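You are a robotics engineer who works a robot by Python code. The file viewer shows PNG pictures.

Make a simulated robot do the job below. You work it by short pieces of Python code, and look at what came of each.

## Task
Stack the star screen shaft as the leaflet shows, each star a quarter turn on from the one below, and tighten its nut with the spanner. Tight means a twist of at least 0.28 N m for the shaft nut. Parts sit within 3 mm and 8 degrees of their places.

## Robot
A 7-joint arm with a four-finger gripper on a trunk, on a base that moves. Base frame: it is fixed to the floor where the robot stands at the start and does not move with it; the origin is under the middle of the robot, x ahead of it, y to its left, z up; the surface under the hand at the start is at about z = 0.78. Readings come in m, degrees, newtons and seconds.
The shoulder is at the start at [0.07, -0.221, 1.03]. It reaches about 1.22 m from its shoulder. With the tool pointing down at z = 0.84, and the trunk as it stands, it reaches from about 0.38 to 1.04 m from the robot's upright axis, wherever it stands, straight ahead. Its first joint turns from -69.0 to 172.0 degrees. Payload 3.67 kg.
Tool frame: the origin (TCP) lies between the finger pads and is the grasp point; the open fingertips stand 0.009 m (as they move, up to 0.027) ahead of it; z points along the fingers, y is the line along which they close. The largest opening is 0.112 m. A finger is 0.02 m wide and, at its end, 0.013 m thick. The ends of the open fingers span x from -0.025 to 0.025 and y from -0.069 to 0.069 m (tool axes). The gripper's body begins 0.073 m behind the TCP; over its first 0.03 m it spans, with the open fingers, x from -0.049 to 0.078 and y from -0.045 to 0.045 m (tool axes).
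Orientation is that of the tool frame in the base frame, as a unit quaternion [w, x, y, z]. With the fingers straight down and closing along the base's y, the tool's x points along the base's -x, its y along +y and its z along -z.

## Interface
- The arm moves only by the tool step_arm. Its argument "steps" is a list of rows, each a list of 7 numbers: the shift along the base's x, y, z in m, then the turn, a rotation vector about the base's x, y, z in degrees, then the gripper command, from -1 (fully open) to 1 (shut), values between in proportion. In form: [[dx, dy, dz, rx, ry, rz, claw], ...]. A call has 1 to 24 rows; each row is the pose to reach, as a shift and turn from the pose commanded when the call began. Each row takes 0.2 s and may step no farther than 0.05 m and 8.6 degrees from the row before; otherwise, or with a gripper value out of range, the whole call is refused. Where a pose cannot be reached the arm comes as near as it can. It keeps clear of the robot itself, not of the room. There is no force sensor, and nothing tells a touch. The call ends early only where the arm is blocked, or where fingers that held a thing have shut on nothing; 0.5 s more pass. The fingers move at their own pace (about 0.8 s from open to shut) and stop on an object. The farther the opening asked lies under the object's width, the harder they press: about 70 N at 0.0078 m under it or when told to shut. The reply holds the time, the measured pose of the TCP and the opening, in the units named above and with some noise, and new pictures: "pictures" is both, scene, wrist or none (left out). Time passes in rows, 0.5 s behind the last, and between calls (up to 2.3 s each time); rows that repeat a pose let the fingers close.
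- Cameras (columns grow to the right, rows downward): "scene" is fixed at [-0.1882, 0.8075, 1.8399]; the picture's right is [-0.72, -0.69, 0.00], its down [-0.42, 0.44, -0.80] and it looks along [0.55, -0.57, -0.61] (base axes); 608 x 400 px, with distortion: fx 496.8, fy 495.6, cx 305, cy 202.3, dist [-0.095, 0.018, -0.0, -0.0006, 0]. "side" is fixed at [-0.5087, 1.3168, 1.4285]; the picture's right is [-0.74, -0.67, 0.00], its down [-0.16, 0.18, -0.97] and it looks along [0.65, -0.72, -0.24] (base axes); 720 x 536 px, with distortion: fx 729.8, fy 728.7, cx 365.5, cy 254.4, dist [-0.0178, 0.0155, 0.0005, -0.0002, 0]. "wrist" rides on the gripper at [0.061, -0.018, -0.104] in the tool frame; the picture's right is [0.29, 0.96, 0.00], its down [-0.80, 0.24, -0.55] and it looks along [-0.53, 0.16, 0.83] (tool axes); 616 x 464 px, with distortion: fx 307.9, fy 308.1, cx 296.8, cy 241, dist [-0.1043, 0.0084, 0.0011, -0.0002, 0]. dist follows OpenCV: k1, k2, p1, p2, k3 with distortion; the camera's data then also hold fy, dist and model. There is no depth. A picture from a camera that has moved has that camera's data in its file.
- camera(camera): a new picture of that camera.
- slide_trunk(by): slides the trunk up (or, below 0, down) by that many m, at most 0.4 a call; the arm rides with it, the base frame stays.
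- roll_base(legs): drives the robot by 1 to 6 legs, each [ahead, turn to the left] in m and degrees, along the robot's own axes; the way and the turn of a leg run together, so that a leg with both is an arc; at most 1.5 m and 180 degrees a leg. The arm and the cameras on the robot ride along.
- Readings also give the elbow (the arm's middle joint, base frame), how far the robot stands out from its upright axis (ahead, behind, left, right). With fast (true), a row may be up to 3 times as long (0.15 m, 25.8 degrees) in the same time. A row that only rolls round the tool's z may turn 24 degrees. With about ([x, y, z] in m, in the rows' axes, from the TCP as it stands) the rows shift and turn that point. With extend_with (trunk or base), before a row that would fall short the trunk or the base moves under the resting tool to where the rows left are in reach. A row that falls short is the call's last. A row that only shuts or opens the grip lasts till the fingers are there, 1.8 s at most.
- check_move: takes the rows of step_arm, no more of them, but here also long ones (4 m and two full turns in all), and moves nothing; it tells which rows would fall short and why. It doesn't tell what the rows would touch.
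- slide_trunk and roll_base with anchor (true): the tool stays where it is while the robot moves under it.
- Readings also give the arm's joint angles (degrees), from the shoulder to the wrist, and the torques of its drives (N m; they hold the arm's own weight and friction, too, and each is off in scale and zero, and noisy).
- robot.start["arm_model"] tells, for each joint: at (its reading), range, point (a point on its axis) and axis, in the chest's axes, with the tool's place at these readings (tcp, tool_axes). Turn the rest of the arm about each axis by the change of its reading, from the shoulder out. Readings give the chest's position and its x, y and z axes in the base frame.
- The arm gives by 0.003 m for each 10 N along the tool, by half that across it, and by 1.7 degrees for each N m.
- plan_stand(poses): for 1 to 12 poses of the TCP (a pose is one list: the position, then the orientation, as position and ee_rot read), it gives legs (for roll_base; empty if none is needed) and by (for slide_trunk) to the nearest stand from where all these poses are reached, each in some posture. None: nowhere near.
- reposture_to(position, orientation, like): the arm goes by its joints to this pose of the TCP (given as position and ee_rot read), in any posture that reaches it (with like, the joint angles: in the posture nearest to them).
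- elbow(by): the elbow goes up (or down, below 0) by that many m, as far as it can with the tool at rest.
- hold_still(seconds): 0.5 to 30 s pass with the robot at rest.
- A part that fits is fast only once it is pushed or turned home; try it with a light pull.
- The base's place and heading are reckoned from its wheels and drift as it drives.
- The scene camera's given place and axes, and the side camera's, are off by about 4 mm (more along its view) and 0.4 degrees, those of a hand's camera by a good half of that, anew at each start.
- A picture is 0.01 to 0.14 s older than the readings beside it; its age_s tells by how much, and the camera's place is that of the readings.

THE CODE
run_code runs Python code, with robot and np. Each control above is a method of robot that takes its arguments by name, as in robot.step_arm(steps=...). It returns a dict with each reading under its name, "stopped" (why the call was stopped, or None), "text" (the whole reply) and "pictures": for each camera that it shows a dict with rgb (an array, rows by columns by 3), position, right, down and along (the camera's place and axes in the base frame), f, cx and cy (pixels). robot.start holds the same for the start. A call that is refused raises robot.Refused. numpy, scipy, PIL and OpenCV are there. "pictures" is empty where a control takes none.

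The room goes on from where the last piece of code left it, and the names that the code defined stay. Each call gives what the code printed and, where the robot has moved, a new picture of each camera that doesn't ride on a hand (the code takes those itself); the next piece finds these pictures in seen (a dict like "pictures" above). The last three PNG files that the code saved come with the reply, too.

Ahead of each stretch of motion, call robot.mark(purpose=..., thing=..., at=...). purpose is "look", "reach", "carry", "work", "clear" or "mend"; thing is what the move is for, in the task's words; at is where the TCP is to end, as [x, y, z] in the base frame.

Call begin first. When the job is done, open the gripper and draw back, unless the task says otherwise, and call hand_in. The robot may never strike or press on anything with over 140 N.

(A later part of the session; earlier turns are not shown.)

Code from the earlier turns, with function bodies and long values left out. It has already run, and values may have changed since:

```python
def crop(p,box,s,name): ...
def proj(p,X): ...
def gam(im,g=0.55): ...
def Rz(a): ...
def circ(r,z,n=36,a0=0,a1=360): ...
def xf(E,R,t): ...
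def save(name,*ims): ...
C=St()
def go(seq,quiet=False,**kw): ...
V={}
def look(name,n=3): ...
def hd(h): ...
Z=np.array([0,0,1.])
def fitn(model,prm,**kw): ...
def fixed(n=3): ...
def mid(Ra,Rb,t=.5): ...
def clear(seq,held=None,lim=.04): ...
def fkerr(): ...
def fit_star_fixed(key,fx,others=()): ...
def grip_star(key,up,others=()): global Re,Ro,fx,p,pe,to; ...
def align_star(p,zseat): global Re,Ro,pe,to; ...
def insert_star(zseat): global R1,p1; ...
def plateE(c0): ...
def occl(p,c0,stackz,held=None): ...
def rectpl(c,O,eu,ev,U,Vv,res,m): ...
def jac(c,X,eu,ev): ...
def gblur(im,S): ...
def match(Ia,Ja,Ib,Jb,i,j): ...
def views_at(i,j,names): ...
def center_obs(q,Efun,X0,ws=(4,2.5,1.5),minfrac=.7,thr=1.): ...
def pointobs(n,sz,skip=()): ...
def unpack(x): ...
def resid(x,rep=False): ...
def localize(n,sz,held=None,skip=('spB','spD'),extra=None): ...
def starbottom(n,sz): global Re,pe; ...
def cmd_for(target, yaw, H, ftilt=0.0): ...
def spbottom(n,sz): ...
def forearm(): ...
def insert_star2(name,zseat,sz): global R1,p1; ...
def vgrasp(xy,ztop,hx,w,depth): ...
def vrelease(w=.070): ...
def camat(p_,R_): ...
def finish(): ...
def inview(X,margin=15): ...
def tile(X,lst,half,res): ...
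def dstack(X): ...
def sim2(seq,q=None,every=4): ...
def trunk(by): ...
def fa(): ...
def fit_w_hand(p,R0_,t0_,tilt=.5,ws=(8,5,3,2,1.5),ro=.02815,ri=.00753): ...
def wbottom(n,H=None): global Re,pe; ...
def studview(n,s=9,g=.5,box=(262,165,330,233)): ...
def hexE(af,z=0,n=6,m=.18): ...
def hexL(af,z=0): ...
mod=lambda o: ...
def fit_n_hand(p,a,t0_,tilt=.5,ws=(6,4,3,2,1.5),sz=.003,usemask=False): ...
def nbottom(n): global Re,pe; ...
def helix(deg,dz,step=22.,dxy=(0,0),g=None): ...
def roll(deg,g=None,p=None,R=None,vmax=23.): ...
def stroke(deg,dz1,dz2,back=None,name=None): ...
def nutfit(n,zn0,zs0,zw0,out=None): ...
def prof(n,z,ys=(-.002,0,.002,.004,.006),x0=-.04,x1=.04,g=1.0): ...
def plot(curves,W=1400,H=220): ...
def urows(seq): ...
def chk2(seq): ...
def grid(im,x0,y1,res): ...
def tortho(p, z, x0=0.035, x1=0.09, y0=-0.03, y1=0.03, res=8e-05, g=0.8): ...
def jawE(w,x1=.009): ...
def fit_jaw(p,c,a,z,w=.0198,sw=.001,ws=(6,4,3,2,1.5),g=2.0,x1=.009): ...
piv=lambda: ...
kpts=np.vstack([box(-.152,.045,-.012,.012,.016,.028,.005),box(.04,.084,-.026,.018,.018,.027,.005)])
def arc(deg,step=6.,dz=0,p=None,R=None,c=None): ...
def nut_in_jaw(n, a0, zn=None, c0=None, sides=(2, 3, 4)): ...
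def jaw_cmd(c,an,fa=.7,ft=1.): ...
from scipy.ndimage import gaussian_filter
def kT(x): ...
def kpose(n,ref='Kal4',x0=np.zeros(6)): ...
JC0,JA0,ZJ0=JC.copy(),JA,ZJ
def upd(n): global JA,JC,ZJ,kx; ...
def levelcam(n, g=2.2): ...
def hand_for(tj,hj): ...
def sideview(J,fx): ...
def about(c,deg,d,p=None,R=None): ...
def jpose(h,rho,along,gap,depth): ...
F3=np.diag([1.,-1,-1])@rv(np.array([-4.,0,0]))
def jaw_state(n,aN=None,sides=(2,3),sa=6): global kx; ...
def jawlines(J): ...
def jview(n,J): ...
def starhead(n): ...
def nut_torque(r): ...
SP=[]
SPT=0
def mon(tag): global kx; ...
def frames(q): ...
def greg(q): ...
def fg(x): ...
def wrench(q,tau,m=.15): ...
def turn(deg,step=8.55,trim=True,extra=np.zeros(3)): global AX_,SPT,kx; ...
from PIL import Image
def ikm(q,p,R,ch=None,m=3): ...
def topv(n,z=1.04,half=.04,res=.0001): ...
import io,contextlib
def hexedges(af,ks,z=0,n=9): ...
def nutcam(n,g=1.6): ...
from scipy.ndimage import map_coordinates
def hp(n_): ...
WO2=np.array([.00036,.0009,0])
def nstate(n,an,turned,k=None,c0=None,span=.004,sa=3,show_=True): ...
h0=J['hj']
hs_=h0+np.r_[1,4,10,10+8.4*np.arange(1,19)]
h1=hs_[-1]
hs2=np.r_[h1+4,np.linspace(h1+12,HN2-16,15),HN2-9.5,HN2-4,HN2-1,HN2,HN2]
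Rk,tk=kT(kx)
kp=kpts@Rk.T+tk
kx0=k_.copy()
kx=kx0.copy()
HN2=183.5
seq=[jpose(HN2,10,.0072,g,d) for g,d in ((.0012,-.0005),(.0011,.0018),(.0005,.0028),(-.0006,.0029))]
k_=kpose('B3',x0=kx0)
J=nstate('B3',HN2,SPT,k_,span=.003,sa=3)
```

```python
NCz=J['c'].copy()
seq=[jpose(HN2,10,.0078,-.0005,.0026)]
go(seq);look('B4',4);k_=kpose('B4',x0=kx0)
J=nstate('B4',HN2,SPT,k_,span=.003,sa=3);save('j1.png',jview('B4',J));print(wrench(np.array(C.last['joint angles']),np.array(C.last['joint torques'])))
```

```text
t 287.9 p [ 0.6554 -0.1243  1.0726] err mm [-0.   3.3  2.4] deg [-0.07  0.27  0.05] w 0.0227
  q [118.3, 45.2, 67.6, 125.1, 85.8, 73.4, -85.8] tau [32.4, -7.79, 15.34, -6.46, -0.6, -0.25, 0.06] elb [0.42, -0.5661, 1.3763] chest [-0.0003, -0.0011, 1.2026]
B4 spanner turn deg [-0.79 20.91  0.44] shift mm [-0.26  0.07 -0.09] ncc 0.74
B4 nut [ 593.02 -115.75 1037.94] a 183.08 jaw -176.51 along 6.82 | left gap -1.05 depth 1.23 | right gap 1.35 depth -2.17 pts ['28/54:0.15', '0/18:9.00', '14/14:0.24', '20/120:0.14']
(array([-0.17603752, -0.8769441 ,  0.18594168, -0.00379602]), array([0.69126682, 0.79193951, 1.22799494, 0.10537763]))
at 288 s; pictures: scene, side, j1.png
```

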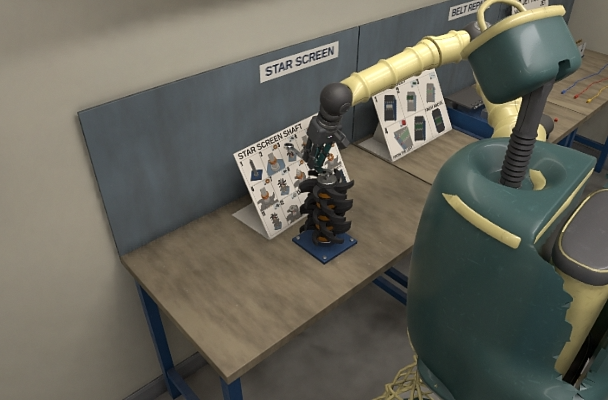

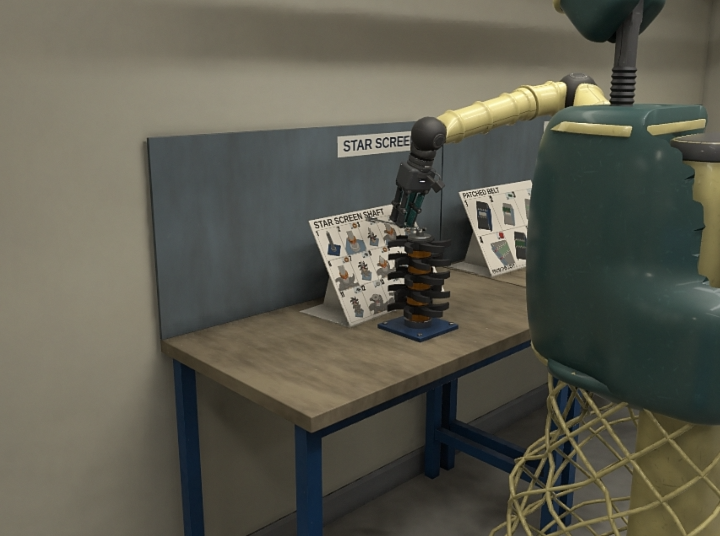

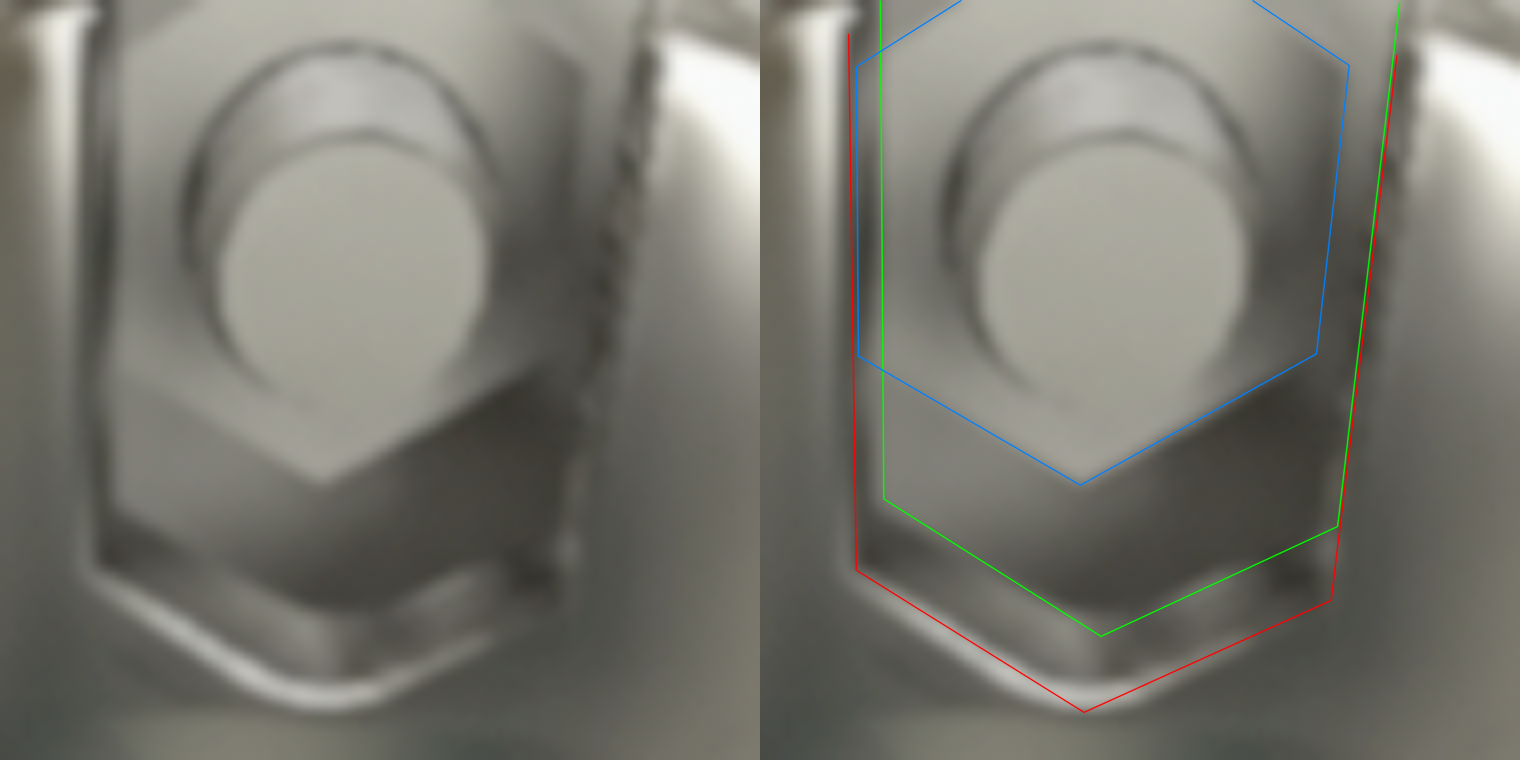

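```python
NCz=np.array([.5928,-.1161,1.0388])
seq=[jpose(HN2,10,.0072,g,d) for g,d in ((.0011,.0021),(.0012,.0032),(.0011,.0046))]
print([((s[0]-C.p)*1e3).round(1) for s in seq])
go(seq);look('B5',4);k_=kpose('B5',x0=kx0)
J=nstate('B5',HN2,SPT,k_,span=.003,sa=3);save('j1.png',jview('B5',J));print(wrench(np.array(C.last['joint angles']),np.array(C.last['joint torques'])))
```

```text
[array([ 0.3, -2.4,  0. ]), array([ 0.3, -2.5, -1.1]), array([ 0.3, -2.4, -2.5])]
t 288.8 p [ 0.6561 -0.127   1.0693] err mm [0.4 3.  1.5] deg [-0.07  0.27  0.05] w 0.0227
  q [118.1, 45.5, 67.3, 125.2, 85.4, 73.2, -85.9] tau [29.99, -7.32, 15.29, -6.86, 0.01, -0.49, 0.01] elb [0.4169, -0.5679, 1.372] chest [-0.0004, -0.0012, 1.2026]
B5 spanner turn deg [-0.79 20.93  0.45] shift mm [-0.26  0.07 -0.1 ] ncc 0.74
B5 nut [ 592.5  -116.05 1039.42] a 183.35 jaw -176.52 along 7.51 | left gap 1.13 depth 5.18 | right gap -0.82 depth 1.78 pts ['27/54:0.14', '0/18:9.00', '14/14:0.20', '22/120:0.11']
(array([-1.8744885 ,  0.09719356, -1.25479886, -0.05050739]), array([0.69198901, 0.79161064, 1.23003029, 0.10534821]))
at 289 s; pictures: scene, side, j1.png
```

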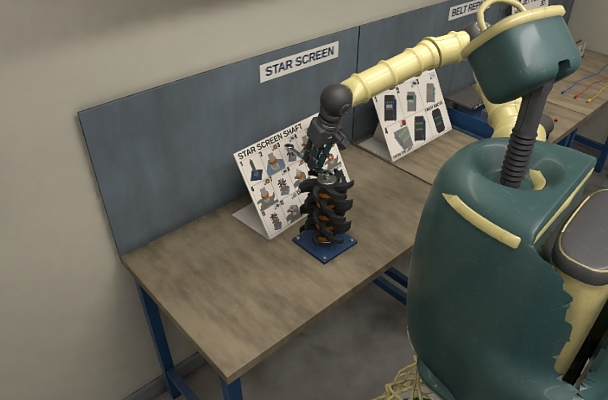

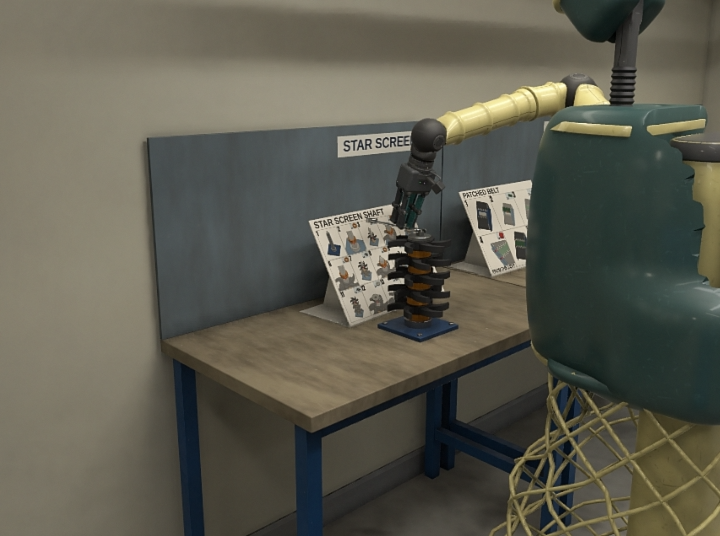

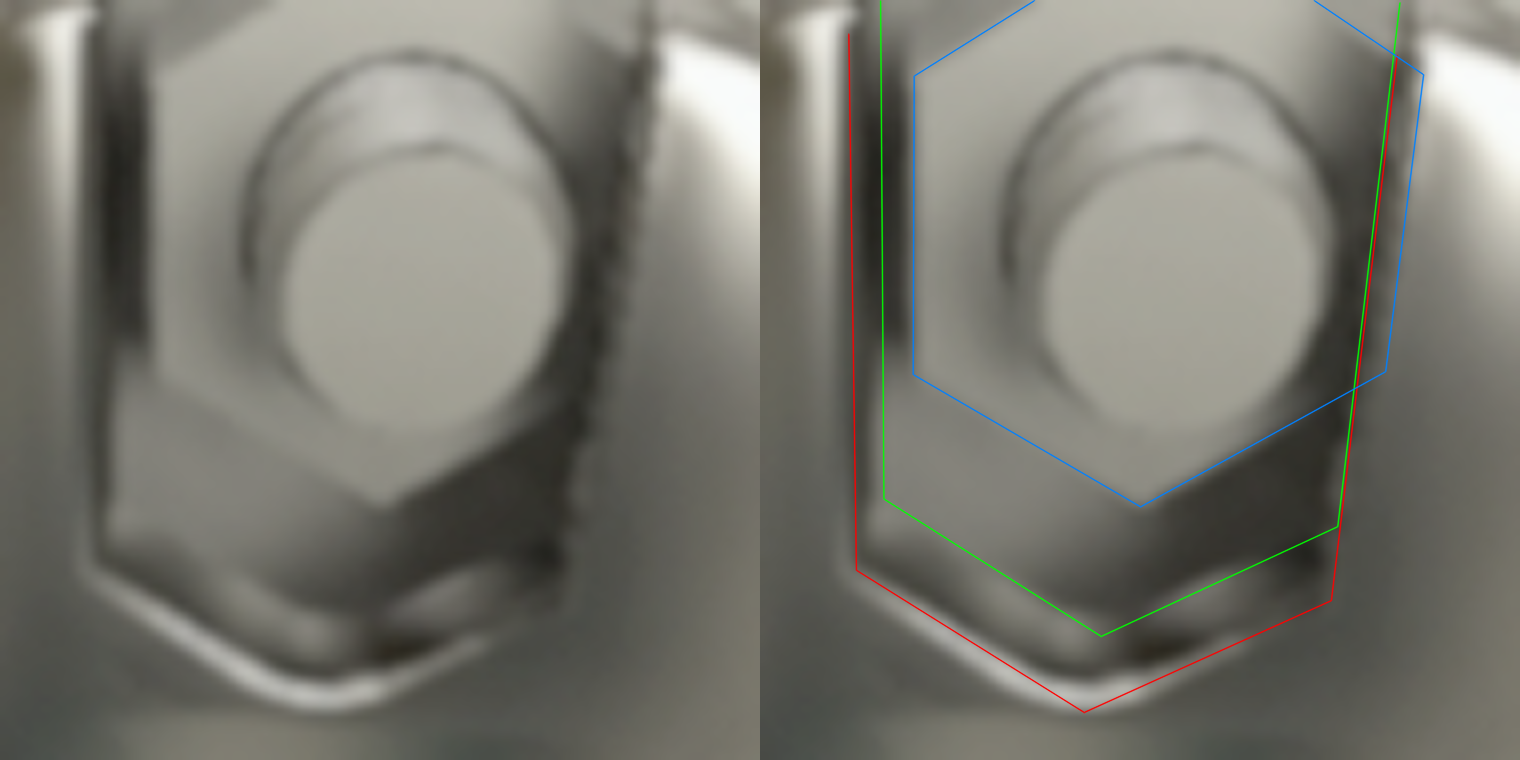

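```python
seq=[jpose(HN2,10,.0072,-.0007,.0046)]
go(seq);look('B6',4);k_=kpose('B6',x0=kx0)
J=nstate('B6',HN2,SPT,k_,span=.003,sa=3);save('j1.png',jview('B6',J));print(wrench(np.array(C.last['joint angles']),np.array(C.last['joint torques'])))
```

```text
t 289.3 p [ 0.6557 -0.1252  1.0702] err mm [0.1 3.1 2.4] deg [-0.22  0.17  0.14] w 0.0227
  q [118.1, 45.3, 67.3, 125.2, 85.4, 73.2, -85.9] tau [32.44, -6.38, 16.08, -5.81, -0.41, -0.67, 0.15] elb [0.4212, -0.5697, 1.3728] chest [-0.0002, -0.0013, 1.2025]
B6 spanner turn deg [-0.8  20.94  0.46] shift mm [-0.26  0.08 -0.09] ncc 0.74
B6 nut [ 593.   -115.14 1039.31] a 183.07 jaw -176.53 along 6.98 | left gap 0.16 depth 5.07 | right gap 0.14 depth 1.67 pts ['26/54:0.18', '0/18:9.00', '14/14:0.23', '22/120:0.12']
(array([-0.66528306,  0.49215652,  0.81820974,  0.00528838]), array([0.69141369, 0.79141382, 1.2304365 , 0.10532903]))
at 289 s; pictures: scene, side, j1.png
```

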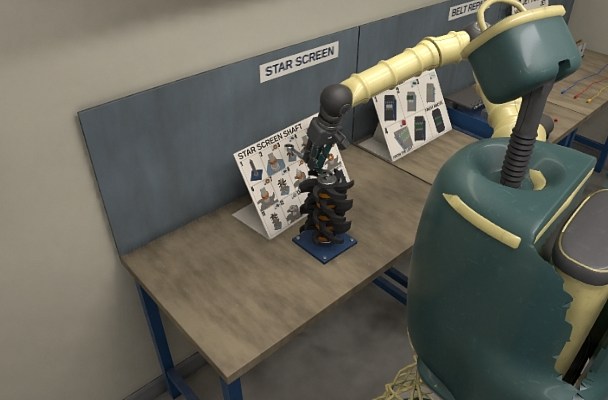

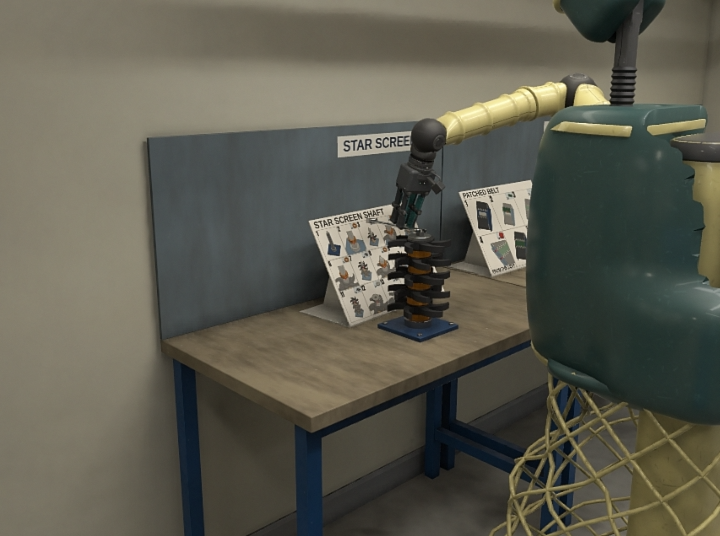

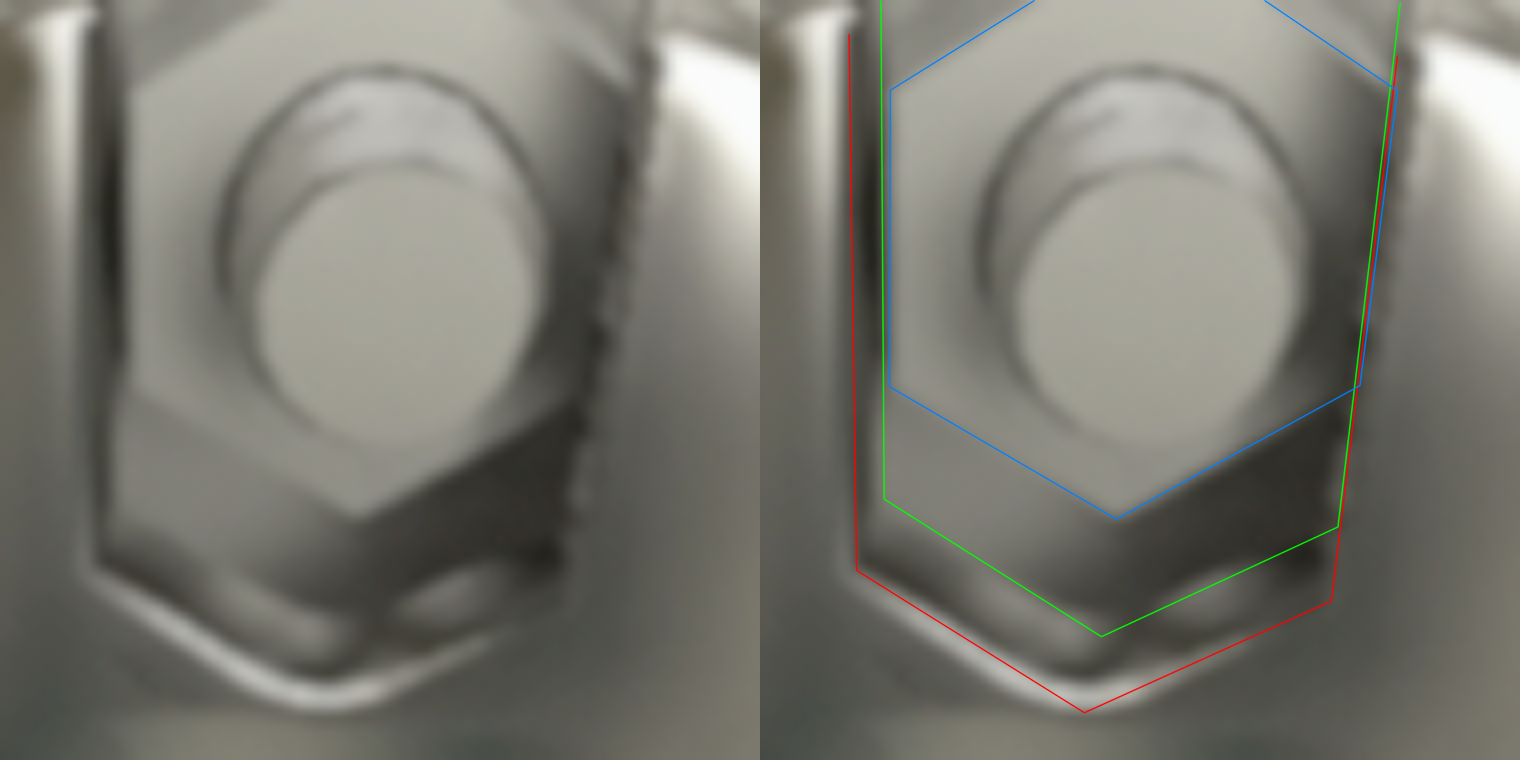

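```python
seq=[jpose(HN2,r,.0072,g,d) for r,g,d in ((9.5,-.0012,.0043),(7,-.0011,.0040),(3.5,-.0009,.0041),(0,-.0006,.0046))]
go(seq);look('B7',4);k_=kpose('B7',x0=kx0)
J=nstate('B7',HN2,SPT,k_,span=.003,sa=3);save('j1.png',jview('B7',J));print(wrench(np.array(C.last['joint angles']),np.array(C.last['joint torques'])))
```

```text
t 290.6 p [ 0.6551 -0.1191  1.0708] err mm [-0.2  3.3  2.3] deg [-0.09  0.14  0.22] w 0.0227
  q [120.2, 39.4, 65.0, 124.3, 84.4, 79.8, -84.4] tau [33.04, -6.5, 15.99, -5.67, -0.59, -0.65, 0.29] elb [0.4421, -0.5276, 1.4012] chest [0.0011, -0.0012, 1.2027]
B7 spanner turn deg [-0.78 20.95  0.5 ] shift mm [-0.27  0.09 -0.09] ncc 0.72
B7 nut [ 593.08 -115.3  1038.03] a 183.33 jaw -176.58 along 6.91 | left gap 0.08 depth 3.79 | right gap 0.52 depth 3.79 pts ['21/54:0.25', '0/18:9.00', '14/14:0.28', '26/120:0.15']
(array([-0.26283426,  2.35333358,  0.0508106 , -0.00134998]), array([0.67333675, 0.76564211, 1.22014656, 0.10595906]))
at 291 s; pictures: scene, side, j1.png
```

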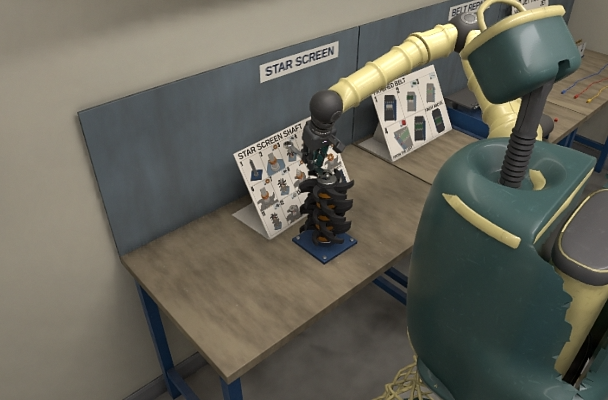

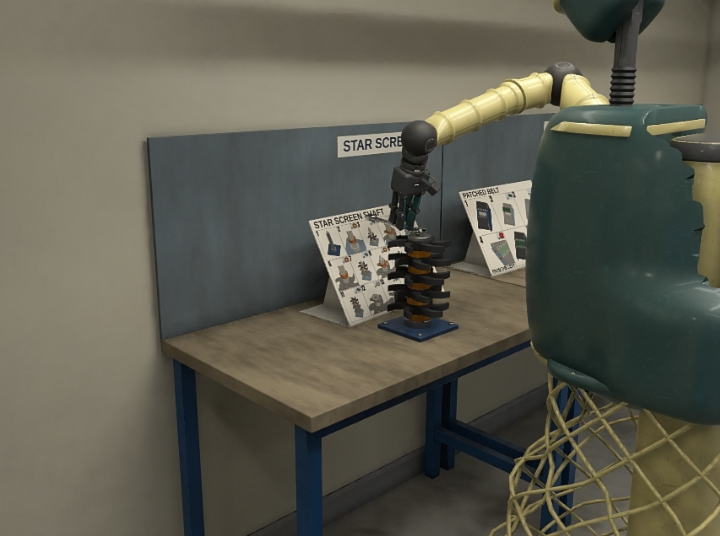

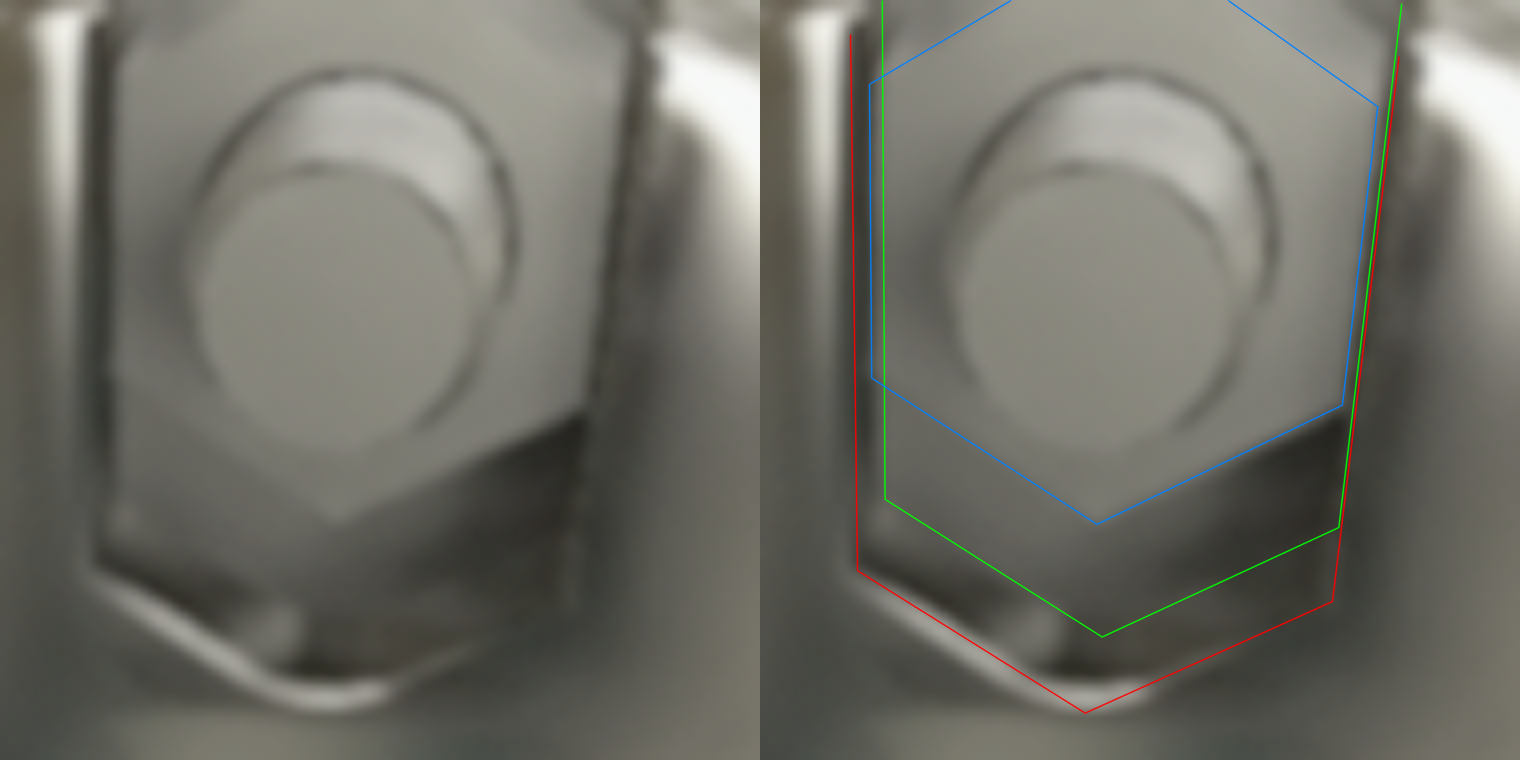

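```python
NCz=np.array([.5929,-.1158,1.0386])
seq=[jpose(HN2,0,a,g,d) for a,g,d in ((.0058,0,.0056),(.0042,.0002,.0072),(.0027,.0003,.0086))]
go(seq);look('B8',4);k_=kpose('B8',x0=kx0)
J=nstate('B8',HN2,SPT,k_,span=.003,sa=3);save('j1.png',jview('B8',J));print(wrench(np.array(C.last['joint angles']),np.array(C.last['joint torques'])))
```

```text
t 291.5 p [ 0.6527 -0.12    1.067 ] err mm [1.8 3.3 2.7] deg [0.05 0.12 0.13] w 0.0227
  q [120.0, 39.6, 64.7, 124.9, 84.1, 79.6, -83.8] tau [32.73, -7.58, 14.4, -5.95, -0.26, -0.1, 0.05] elb [0.4454, -0.5258, 1.3996] chest [0.0018, -0.001, 1.2034]
B8 spanner turn deg [-0.76 20.99  0.52] shift mm [-0.27  0.08 -0.08] ncc 0.71
B8 nut [ 591.25 -116.38 1038.37] a 185.28 jaw -176.60 along 4.44 | left gap -0.13 depth 8.31 | right gap 0.72 depth 8.31 pts ['17/54:1.02', '8/18:0.37', '13/14:0.48', '33/120:0.22']
(array([-1.71485905,  0.14665983, -0.54916904, -0.07124657]), array([0.67164927, 0.7672031 , 1.22876576, 0.10585944]))
at 292 s; pictures: scene, side, j1.png
```

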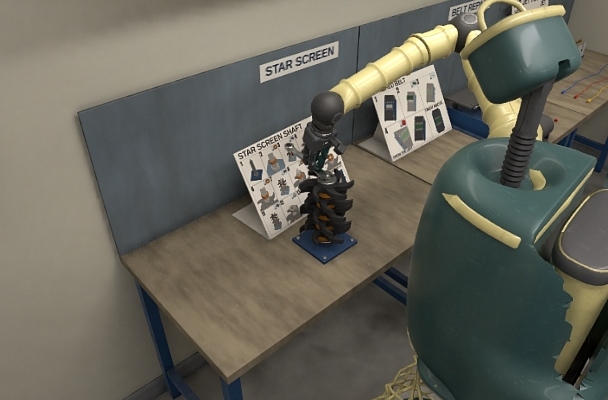

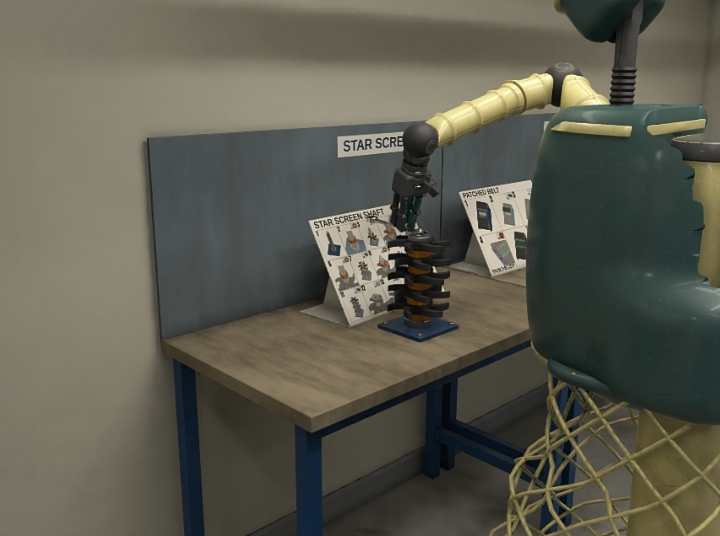

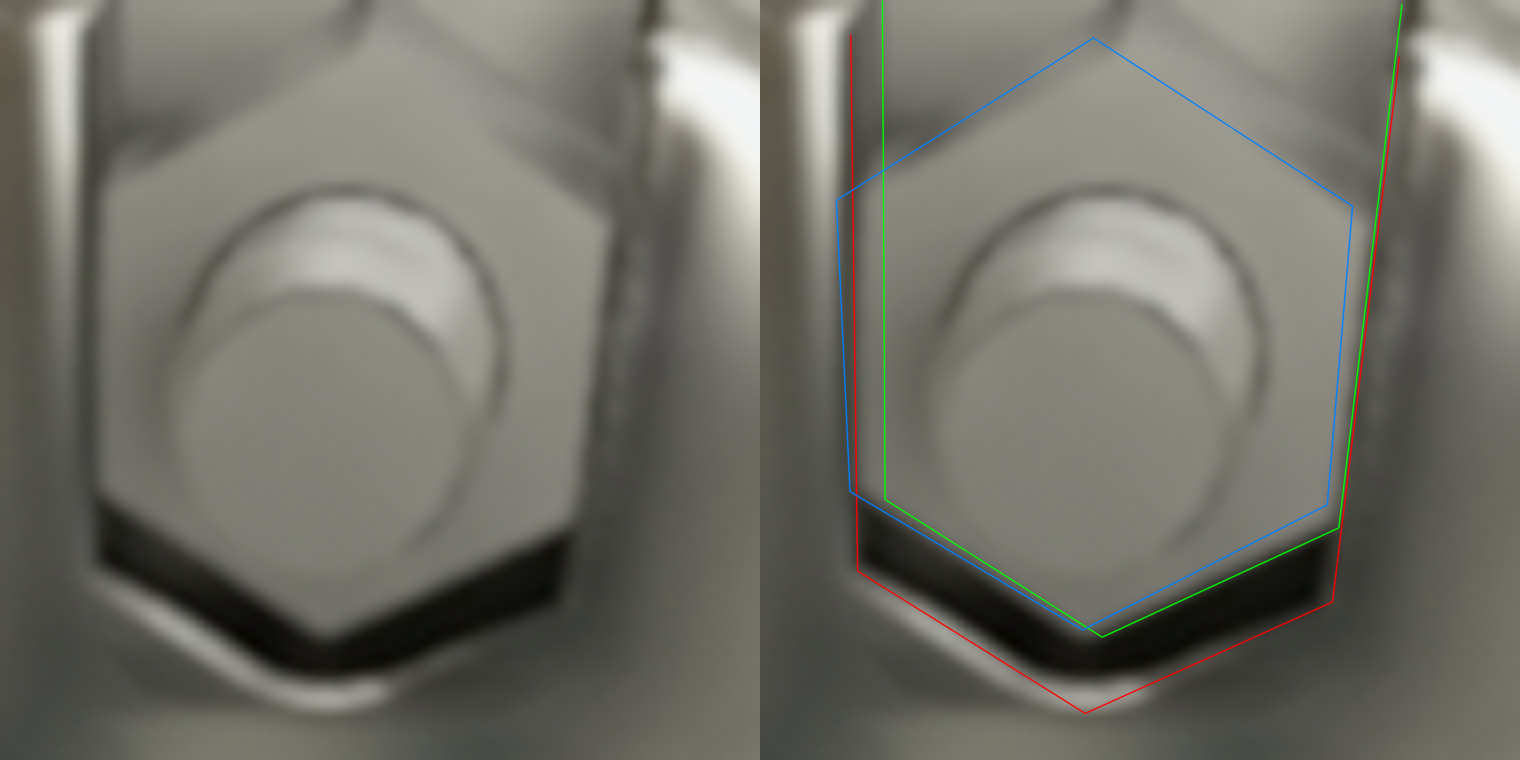

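```python
kx0=k_.copy();kx=kx0.copy();AX_=np.array([.5928,-.1158,1.0386]);SPT2=SPT
robot.mark(purpose='work',thing='shaft nut, with the spanner',at=[float(v) for v in arc(-102,8.55,0,c=AX_)[-1][0]])
for i in range(12):
    ex=.0007*hd(HN2-4)*(i==0)
    m_=turn(8.5,extra=ex);AX_=AX_-ex
    if m_['w'][3]>.35 or (m_['fz']+m_['ez'])/2>.65 or np.linalg.norm(m_['w'][:3])>8: break
crop(V['K%d'%(len(SP)-1)],(180,0,500,340),3,'k.png')
```

```text
turned 306.0 lag vis 1.70 read 0.29 fk 0.17 tau [33.52, -7.69, 15.19, -4.41, 0.43, -0.12, 0.02] in-hand [-0.76 21.05  0.5 ] shift [ 1.4 -0.6  2. ] pts ['41/121:0.29'] w 0.0227 q7 -76.1
     force, twist [-4.66  1.22  1.14 -0.08] axis [ 592.1 -115.8]
turned 314.5 lag vis 0.89 read -0.10 fk -0.15 tau [33.32, -6.12, 13.43, -4.92, 0.08, 0.0, 0.16] in-hand [-0.72 21.11  0.46] shift [ 0.8 -0.6  1.9] pts ['39/122:0.26'] w 0.0227 q7 -68.4
     force, twist [-2.75  0.33 -1.07  0.09] axis [ 593.3 -115.9]
turned 323.0 lag vis 1.34 read -0.04 fk -0.05 tau [33.23, -6.65, 13.49, -5.0, 0.31, 0.16, -0.02] in-hand [-0.74 21.13  0.46] shift [ 0.1 -0.3  1.9] pts ['42/126:0.31'] w 0.0227 q7 -61.2
     force, twist [-3.54  0.2  -0.81 -0.02] axis [ 593.6 -116. ]
turned 331.5 lag vis 1.00 read 0.34 fk 0.36 tau [35.11, -4.39, 14.42, -6.17, -1.11, 0.72, 0.14] in-hand [-0.76 21.14  0.43] shift [-0.5 -0.   1.8] pts ['46/128:0.28'] w 0.0227 q7 -54.4
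     force, twist [ 1.72 -2.33  1.02  0.01] axis [ 594. -116.]
turned 340.0 lag vis 1.93 read 0.35 fk 0.26 tau [32.54, -8.87, 14.5, -4.07, 0.43, -0.53, 0.14] in-hand [-0.76 21.27  0.41] shift [-0.2 -0.7  1.8] pts ['48/127:0.30'] w 0.0227 q7 -46.9
     force, twist [-2.87  3.98 -2.17 -0.03] axis [ 593.8 -115.7]
turned 348.5 lag vis 1.98 read 0.29 fk 0.41 tau [33.0, -7.23, 14.28, -5.53, -0.3, -0.51, 0.43] in-hand [-0.81 21.44  0.38] shift [-0.5 -0.4  1.6] pts ['51/123:0.29'] w 0.0227 q7 -39.9
     force, twist [ 0.66  3.13 -2.48  0.14] axis [ 594.1 -116.2]
turned 357.0 lag vis 1.70 read 0.03 fk 0.01 tau [32.09, -6.54, 14.09, -8.11, -0.71, 0.32, 0.17] in-hand [-0.81 21.46  0.37] shift [-0.5  0.2  1.9] pts ['48/123:0.26'] w 0.0227 q7 -32.3
     force, twist [ 2.1  -0.27 -1.96 -0.09] axis [ 594.1 -116.5]
turned 365.5 lag vis 1.86 read 0.39 fk 0.31 tau [33.74, -6.02, 14.6, -7.07, -0.1, 1.02, 0.18] in-hand [-0.82 21.45  0.22] shift [-0.2 -0.2  1.7] pts ['42/123:0.29'] w 0.0227 q7 -24.9
     force, twist [-0.4  -1.81  0.99  0.11] axis [ 593.8 -116.5]
turned 374.0 lag vis 1.67 read 0.36 fk 0.25 tau [34.73, -5.81, 14.41, -7.52, -0.23, 0.49, 0.43] in-hand [-0.57 20.79  0.76] shift [-0.2 -0.2  1.8] pts ['39/122:0.27'] w 0.0227 q7 -17.6
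     force, twist [ 1.25 -0.39  0.77  0.24] axis [ 593.8 -116.5]
turned 382.5 lag vis 2.44 read 0.18 fk 0.12 tau [35.58, -4.84, 13.36, -8.31, -0.44, 1.4, 0.25] in-hand [-0.79 21.44  0.15] shift [-0.2 -0.1  1.9] pts ['40/126:0.28'] w 0.0227 q7 -10.1
     force, twist [ 1.33 -4.32  2.04  0.04] axis [ 593.8 -116.5]
turned 391.0 lag vis 1.24 read 0.19 fk 0.09 tau [34.77, -5.41, 13.32, -7.07, 0.15, 1.52, 0.37] in-hand [-0.64 21.56  0.47] shift [-0.2 -0.8  2. ] pts ['43/126:0.25'] w 0.0227 q7 -2.6
     force, twist [-0.73 -4.13  1.67  0.25] axis [ 593.7 -116. ]
turned 399.5 lag vis 1.81 read 0.55 fk 0.54 tau [32.56, -6.32, 12.23, -6.6, 0.26, 1.38, 0.28] in-hand [-0.57 21.41  0.26] shift [-0.1 -1.3  2. ] pts ['46/128:0.26'] w 0.0227 q7 4.7
     force, twist [-1.13 -3.79 -1.35  0.13] axis [ 593.8 -115.6]
at 299 s; pictures: scene, side, k.png
```

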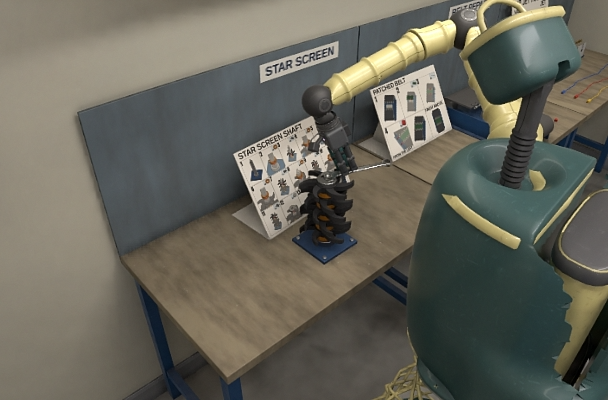

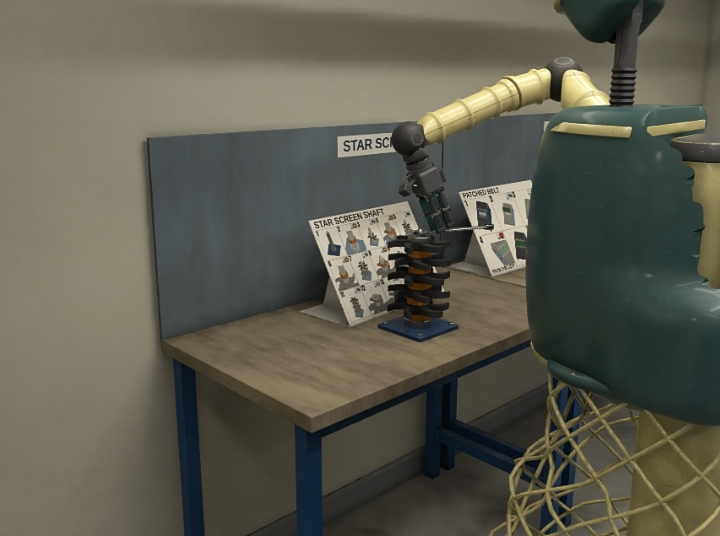

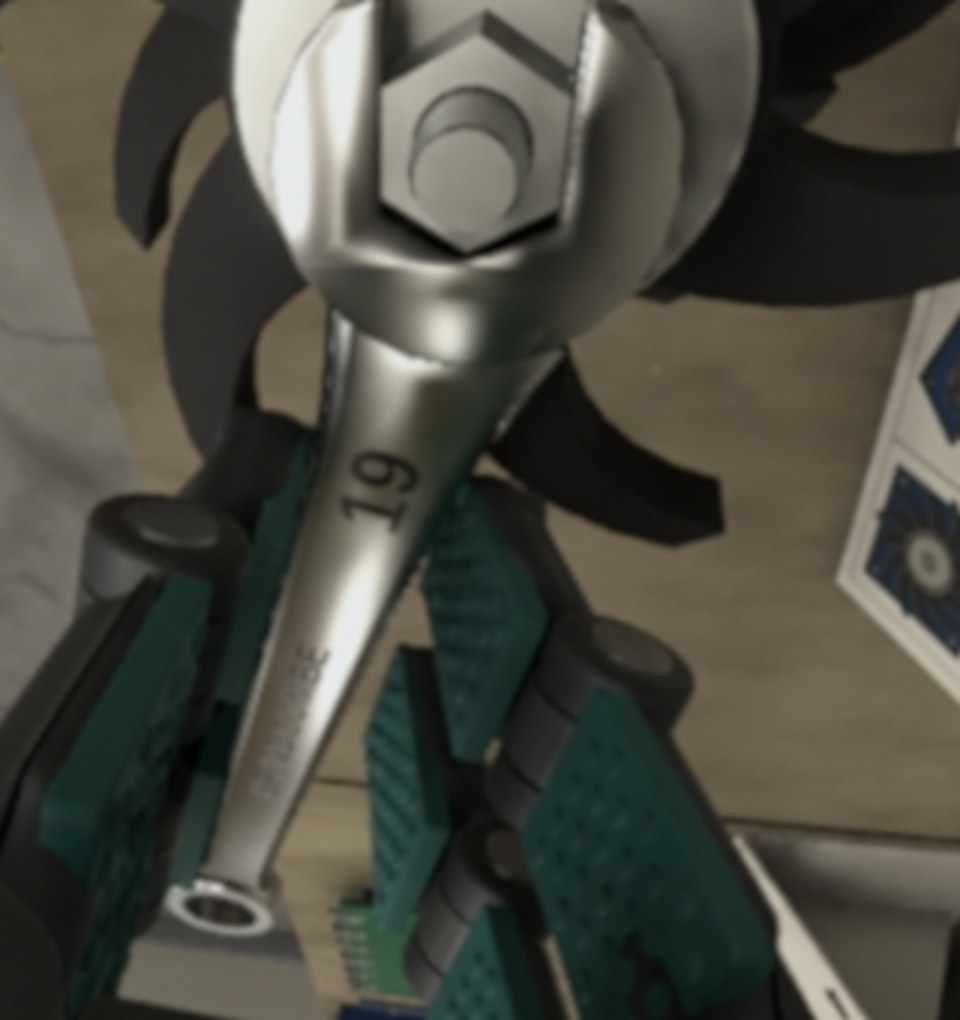

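```python
def gapfit(i,k):
    n='K%d'%i;p=V[n];q=levelcam(n,1.6);R_,t_=kT(k);Rj=p['cR']@R_@Rz(JA0)@F3;tj=p['cp']+p['cR']@(R_@np.r_[JC0,ZJ0]+t_);h=np.degrees(np.arctan2(Rj[1,0],Rj[0,0]));Rn=Rz(h)
    Ew=np.vstack([circ(.0281,0,20,75,116),circ(.0281,0,20,244,285)])
    def parts(o):
        c=tj+Rn@o['e'];Ra=Rn@Rz(o['a'])
        return [xf(hexedges(o['af'],(0,2,3,5)),Ra,c),xf(hexedges(.019,(0,5),-o['hn']),Ra,c),xf(circ(.00495,0,14,-60,60),Rn,c+o['hs']*Z),xf(Ew,Rn,c+Rn@np.r_[o['w'],-.010])]
    o=dict(e=np.zeros(3),a=-.3,af=.019,hn=.0097,hs=.0068+min(SP[i]['a'],330)/360*.00175,w=(Rn.T@WO2)[:2])
    g_=gaussian_filter(np.log(V[n]['f32'].mean(2)+10),.6);gy,gx=np.gradient(g_);best=(-1,)
    E=np.vstack(parts(o));t=proj(q,E[:,:3]+1e-4*E[:,3:])-proj(q,E[:,:3]);t/=np.linalg.norm(t,axis=1,keepdims=True)
    for ez in (-.001,.0005,.002,.0035):
      for ex in np.arange(.0005,.0055,.00015):
        for ey in np.arange(-.0007,.0008,.00015):
            uv=proj(q,E[:,:3]+Rn@[ex,ey,ez]);s_=np.sqrt(abs(map_coordinates(gx,uv[:,::-1].T,order=1)*t[:,1]-map_coordinates(gy,uv[:,::-1].T,order=1)*t[:,0])).sum()
            if s_>best[0]: best=(s_,np.array([ex,ey,ez]))
    with contextlib.redirect_stdout(io.StringIO()) as f_:
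        o=fitn(lambda o:[(q,E) for E in parts(o)],dict(e=(best[1],[.001,.001,.002]),a=(-.3,1.5),af=(.019,.0002),hn=(.0097,.001),hs=(o['hs'],.002),w=(o['w'],.001)),ws=(1.2,1,1),thr=.7,quiet=True)
    print(i,SP[i]['a'],round(h),{k:(np.round(v*(1 if k=='a' else 1e3),2)).tolist() for k,v in o.items()},'w-exp',((o['w']-(Rn.T@WO2)[:2])*1e3).round(2),'z %.1f'%((tj[2]+o['e'][2])*1e3));return o
GQ=[gapfit(i,np.array([-.72,17.1,.9,-.5,.07,-.11]) if i<28 else SP[i]['kx'] if i>29 else kx0) for i in range(len(SP))]
sc,sd=fixed(8)
b=(280,160,380,270);A=np.array(Image.fromarray(V['start']['scene']['rgb'] if 'scene' in V['start'] else robot.start['pictures']['scene']['rgb']).crop(b).resize((700,770),Image.BICUBIC));B=np.array(Image.fromarray(sc['rgb']).crop(b).resize((700,770),Image.BICUBIC));save('cmp.png',gam(A,.7),gam(B,.7))
```

```text
0 0 -180 {'e': [2.63, -0.14, 1.99], 'a': -0.9, 'af': 19.04, 'hn': 9.52, 'hs': 7.04, 'w': [-0.25, -0.58]} w-exp [0.12 0.32] z 1041.7
1 34 146 {'e': [2.07, -0.14, 0.97], 'a': -0.49, 'af': 19.19, 'hn': 10.09, 'hs': 7.14, 'w': [0.05, -0.85]} w-exp [-0.14  0.1 ] z 1040.7
2 42.5 138 {'e': [2.42, -0.18, 1.94], 'a': -0.42, 'af': 19.02, 'hn': 9.73, 'hs': 7.24, 'w': [0.39, -0.99]} w-exp [ 0.06 -0.08] z 1041.6
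3 51.0 129 {'e': [2.51, -0.2, 1.73], 'a': -0.38, 'af': 19.02, 'hn': 9.79, 'hs': 7.07, 'w': [0.46, -0.89]} w-exp [-0.   -0.04] z 1041.4
4 59.5 121 {'e': [2.58, -0.19, 1.81], 'a': -0.89, 'af': 19.0, 'hn': 9.42, 'hs': 7.13, 'w': [0.65, -0.96]} w-exp [ 0.06 -0.19] z 1041.4
5 68.0 112 {'e': [2.89, -0.2, 2.55], 'a': -0.63, 'af': 18.97, 'hn': 9.22, 'hs': 7.19, 'w': [0.93, -0.89]} w-exp [ 0.24 -0.22] z 1042.1
6 76.5 104 {'e': [3.25, -0.21, 2.29], 'a': -0.48, 'af': 18.95, 'hn': 9.17, 'hs': 7.09, 'w': [0.99, -0.74]} w-exp [ 0.2  -0.17] z 1041.8
7 85.0 95 {'e': [3.21, -0.24, 1.89], 'a': -0.21, 'af': 18.96, 'hn': 8.88, 'hs': 7.01, 'w': [0.94, -0.57]} w-exp [ 0.08 -0.12] z 1041.4
8 93.5 87 {'e': [3.48, -0.23, 1.75], 'a': -0.39, 'af': 18.96, 'hn': 8.7, 'hs': 6.9, 'w': [0.92, -0.47]} w-exp [ 0.   -0.15] z 1041.2
9 102.0 78 {'e': [3.95, -0.25, 2.58], 'a': -0.41, 'af': 18.94, 'hn': 8.9, 'hs': 7.08, 'w': [1.08, -0.32]} w-exp [ 0.13 -0.14] z 1042.0
10 110.5 70 {'e': [3.4, -0.21, 2.5], 'a': -0.53, 'af': 18.97, 'hn': 8.7, 'hs': 6.94, 'w': [1.01, -0.18]} w-exp [ 0.04 -0.15] z 1041.8
11 119.0 61 {'e': [4.78, -0.27, 2.28], 'a': -0.84, 'af': 18.91, 'hn': 8.74, 'hs': 7.15, 'w': [1.17, 0.09]} w-exp [ 0.2  -0.03] z 1041.6
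12 127.5 53 {'e': [2.89, -0.28, 2.66], 'a': -0.2, 'af': 18.94, 'hn': 8.94, 'hs': 7.09, 'w': [0.99, 0.25]} w-exp [ 0.06 -0.01] z 1041.9
13 136.0 44 {'e': [2.6, -0.28, 2.78], 'a': -0.22, 'af': 18.91, 'hn': 8.95, 'hs': 7.1, 'w': [0.8, 0.36]} w-exp [-0.09 -0.03] z 1042.0
14 144.5 36 {'e': [2.56, -0.22, 2.7], 'a': -0.5, 'af': 18.92, 'hn': 8.65, 'hs': 7.08, 'w': [0.8, 0.43]} w-exp [-0.02 -0.09] z 1041.9
15 153.0 27 {'e': [2.62, -0.24, 2.93], 'a': -0.23, 'af': 18.88, 'hn': 8.76, 'hs': 7.42, 'w': [0.61, 0.46]} w-exp [-0.13 -0.17] z 1042.1
16 161.5 19 {'e': [2.69, -0.24, 3.05], 'a': -0.4, 'af': 18.89, 'hn': 8.74, 'hs': 7.32, 'w': [0.41, 0.52]} w-exp [-0.22 -0.22] z 1042.2
17 170.0 10 {'e': [2.71, -0.25, 2.92], 'a': -0.36, 'af': 18.88, 'hn': 8.94, 'hs': 7.36, 'w': [0.3, 0.64]} w-exp [-0.22 -0.17] z 1042.0
18 178.5 2 {'e': [2.73, -0.28, 3.28], 'a': -0.16, 'af': 18.83, 'hn': 8.77, 'hs': 7.44, 'w': [0.02, 0.72]} w-exp [-0.37 -0.16] z 1042.3
19 187.0 -7 {'e': [2.31, -0.22, 1.92], 'a': -0.3, 'af': 19.12, 'hn': 9.83, 'hs': 7.29, 'w': [0.01, 1.12]} w-exp [-0.24  0.19] z 1040.9
20 195.5 -15 {'e': [2.53, -0.17, 0.76], 'a': 0.0, 'af': 19.08, 'hn': 9.91, 'hs': 7.31, 'w': [-0.06, 1.13]} w-exp [-0.17  0.17] z 1039.7
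21 204.0 -24 {'e': [2.81, -0.17, -0.12], 'a': -0.15, 'af': 19.09, 'hn': 9.78, 'hs': 7.55, 'w': [-0.31, 1.12]} w-exp [-0.28  0.15] z 1038.8
22 212.5 -32 {'e': [2.31, -0.13, -0.7], 'a': -0.48, 'af': 19.08, 'hn': 9.84, 'hs': 7.53, 'w': [-0.46, 1.01]} w-exp [-0.28  0.05] z 1038.2
23 221.0 -41 {'e': [2.53, -0.19, -0.09], 'a': 0.27, 'af': 19.07, 'hn': 9.71, 'hs': 7.7, 'w': [-0.54, 1.05]} w-exp [-0.23  0.13] z 1038.7
24 229.5 -49 {'e': [2.37, -0.12, -0.07], 'a': 0.13, 'af': 19.07, 'hn': 9.93, 'hs': 6.46, 'w': [-0.66, 0.93]} w-exp [-0.22  0.07] z 1038.7
25 238.0 -58 {'e': [2.67, -0.21, 1.1], 'a': -0.07, 'af': 18.87, 'hn': 9.2, 'hs': 8.97, 'w': [-0.69, 1.14]} w-exp [-0.12  0.35] z 1039.8
26 246.5 -66 {'e': [2.74, -0.2, 0.54], 'a': -0.5, 'af': 18.83, 'hn': 8.92, 'hs': 8.31, 'w': [-0.82, 1.04]} w-exp [-0.15  0.35] z 1039.2
27 255.0 -75 {'e': [3.08, -0.2, 0.19], 'a': 0.15, 'af': 18.84, 'hn': 8.84, 'hs': 8.24, 'w': [-0.78, 1.0]} w-exp [-0.01  0.41] z 1038.8
28 263.5 -83 {'e': [3.86, -0.21, -1.08], 'a': 0.19, 'af': 18.87, 'hn': 8.74, 'hs': 7.91, 'w': [-0.95, 0.8]} w-exp [-0.1   0.34] z 1040.2
29 272.0 -91 {'e': [4.51, -0.18, -0.59], 'a': 0.49, 'af': 18.81, 'hn': 8.95, 'hs': 8.26, 'w': [-0.86, 0.68]} w-exp [0.04 0.35] z 1040.7
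30 280.5 -100 {'e': [4.59, -0.13, -0.47], 'a': 0.52, 'af': 18.81, 'hn': 9.14, 'hs': 8.39, 'w': [-0.83, 0.58]} w-exp [0.12 0.38] z 1040.5
31 289.0 -108 {'e': [4.55, -0.19, -0.79], 'a': 0.36, 'af': 18.8, 'hn': 9.23, 'hs': 8.87, 'w': [-0.82, 0.36]} w-exp [0.15 0.3 ] z 1040.2
32 297.5 -117 {'e': [4.45, -0.2, -1.12], 'a': 0.49, 'af': 18.8, 'hn': 9.07, 'hs': 8.94, 'w': [-0.86, 0.29]} w-exp [0.11 0.38] z 1039.9
33 306.0 175 {'e': [4.04, -0.32, 2.66], 'a': -0.18, 'af': 18.69, 'hn': 8.49, 'hs': 8.83, 'w': [-0.8, -0.66]} w-exp [-0.52  0.27] z 1040.0
34 314.5 166 {'e': [3.65, -0.36, 2.96], 'a': 0.01, 'af': 18.61, 'hn': 8.6, 'hs': 9.26, 'w': [-0.19, -0.73]} w-exp [-0.05  0.23] z 1040.3
35 323.0 158 {'e': [3.48, -0.38, 3.08], 'a': 0.13, 'af': 18.58, 'hn': 8.47, 'hs': 8.99, 'w': [-0.13, -0.68]} w-exp [-0.13  0.29] z 1040.4
36 331.5 149 {'e': [2.73, -0.21, 1.08], 'a': 0.19, 'af': 18.96, 'hn': 9.4, 'hs': 8.59, 'w': [-0.74, -0.54]} w-exp [-0.89  0.42] z 1038.4
37 340.0 141 {'e': [2.85, -0.26, 1.46], 'a': -0.12, 'af': 18.9, 'hn': 9.3, 'hs': 8.69, 'w': [-0.42, -0.74]} w-exp [-0.7   0.19] z 1038.8
38 348.5 133 {'e': [2.88, -0.25, 1.54], 'a': 0.06, 'af': 18.94, 'hn': 9.24, 'hs': 8.37, 'w': [-0.19, -0.78]} w-exp [-0.61  0.1 ] z 1038.9
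39 357.0 124 {'e': [3.03, -0.33, 1.98], 'a': -0.07, 'af': 18.87, 'hn': 8.79, 'hs': 8.43, 'w': [0.2, -0.79]} w-exp [-0.35  0.01] z 1039.4
40 365.5 116 {'e': [3.07, -0.47, 2.13], 'a': 0.17, 'af': 18.82, 'hn': 8.92, 'hs': 8.65, 'w': [0.25, -0.74]} w-exp [-0.4  -0.02] z 1039.4
41 374.0 107 {'e': [3.15, 0.04, 2.61], 'a': 0.31, 'af': 18.82, 'hn': 8.86, 'hs': 8.47, 'w': [0.58, -0.7]} w-exp [-0.18 -0.1 ] z 1039.3
42 382.5 99 {'e': [3.11, -0.51, 2.15], 'a': -0.36, 'af': 18.82, 'hn': 8.73, 'hs': 8.44, 'w': [0.51, -0.63]} w-exp [-0.32 -0.14] z 1039.3
43 391.0 90 {'e': [3.16, -0.2, 2.08], 'a': 0.05, 'af': 18.82, 'hn': 8.72, 'hs': 8.52, 'w': [0.64, -0.55]} w-exp [-0.26 -0.19] z 1039.4
44 399.5 82 {'e': [3.19, -0.36, 2.2], 'a': -0.1, 'af': 18.82, 'hn': 8.68, 'hs': 8.45, 'w': [0.72, -0.4]} w-exp [-0.22 -0.17] z 1039.3
at 299 s; pictures: cmp.png
```

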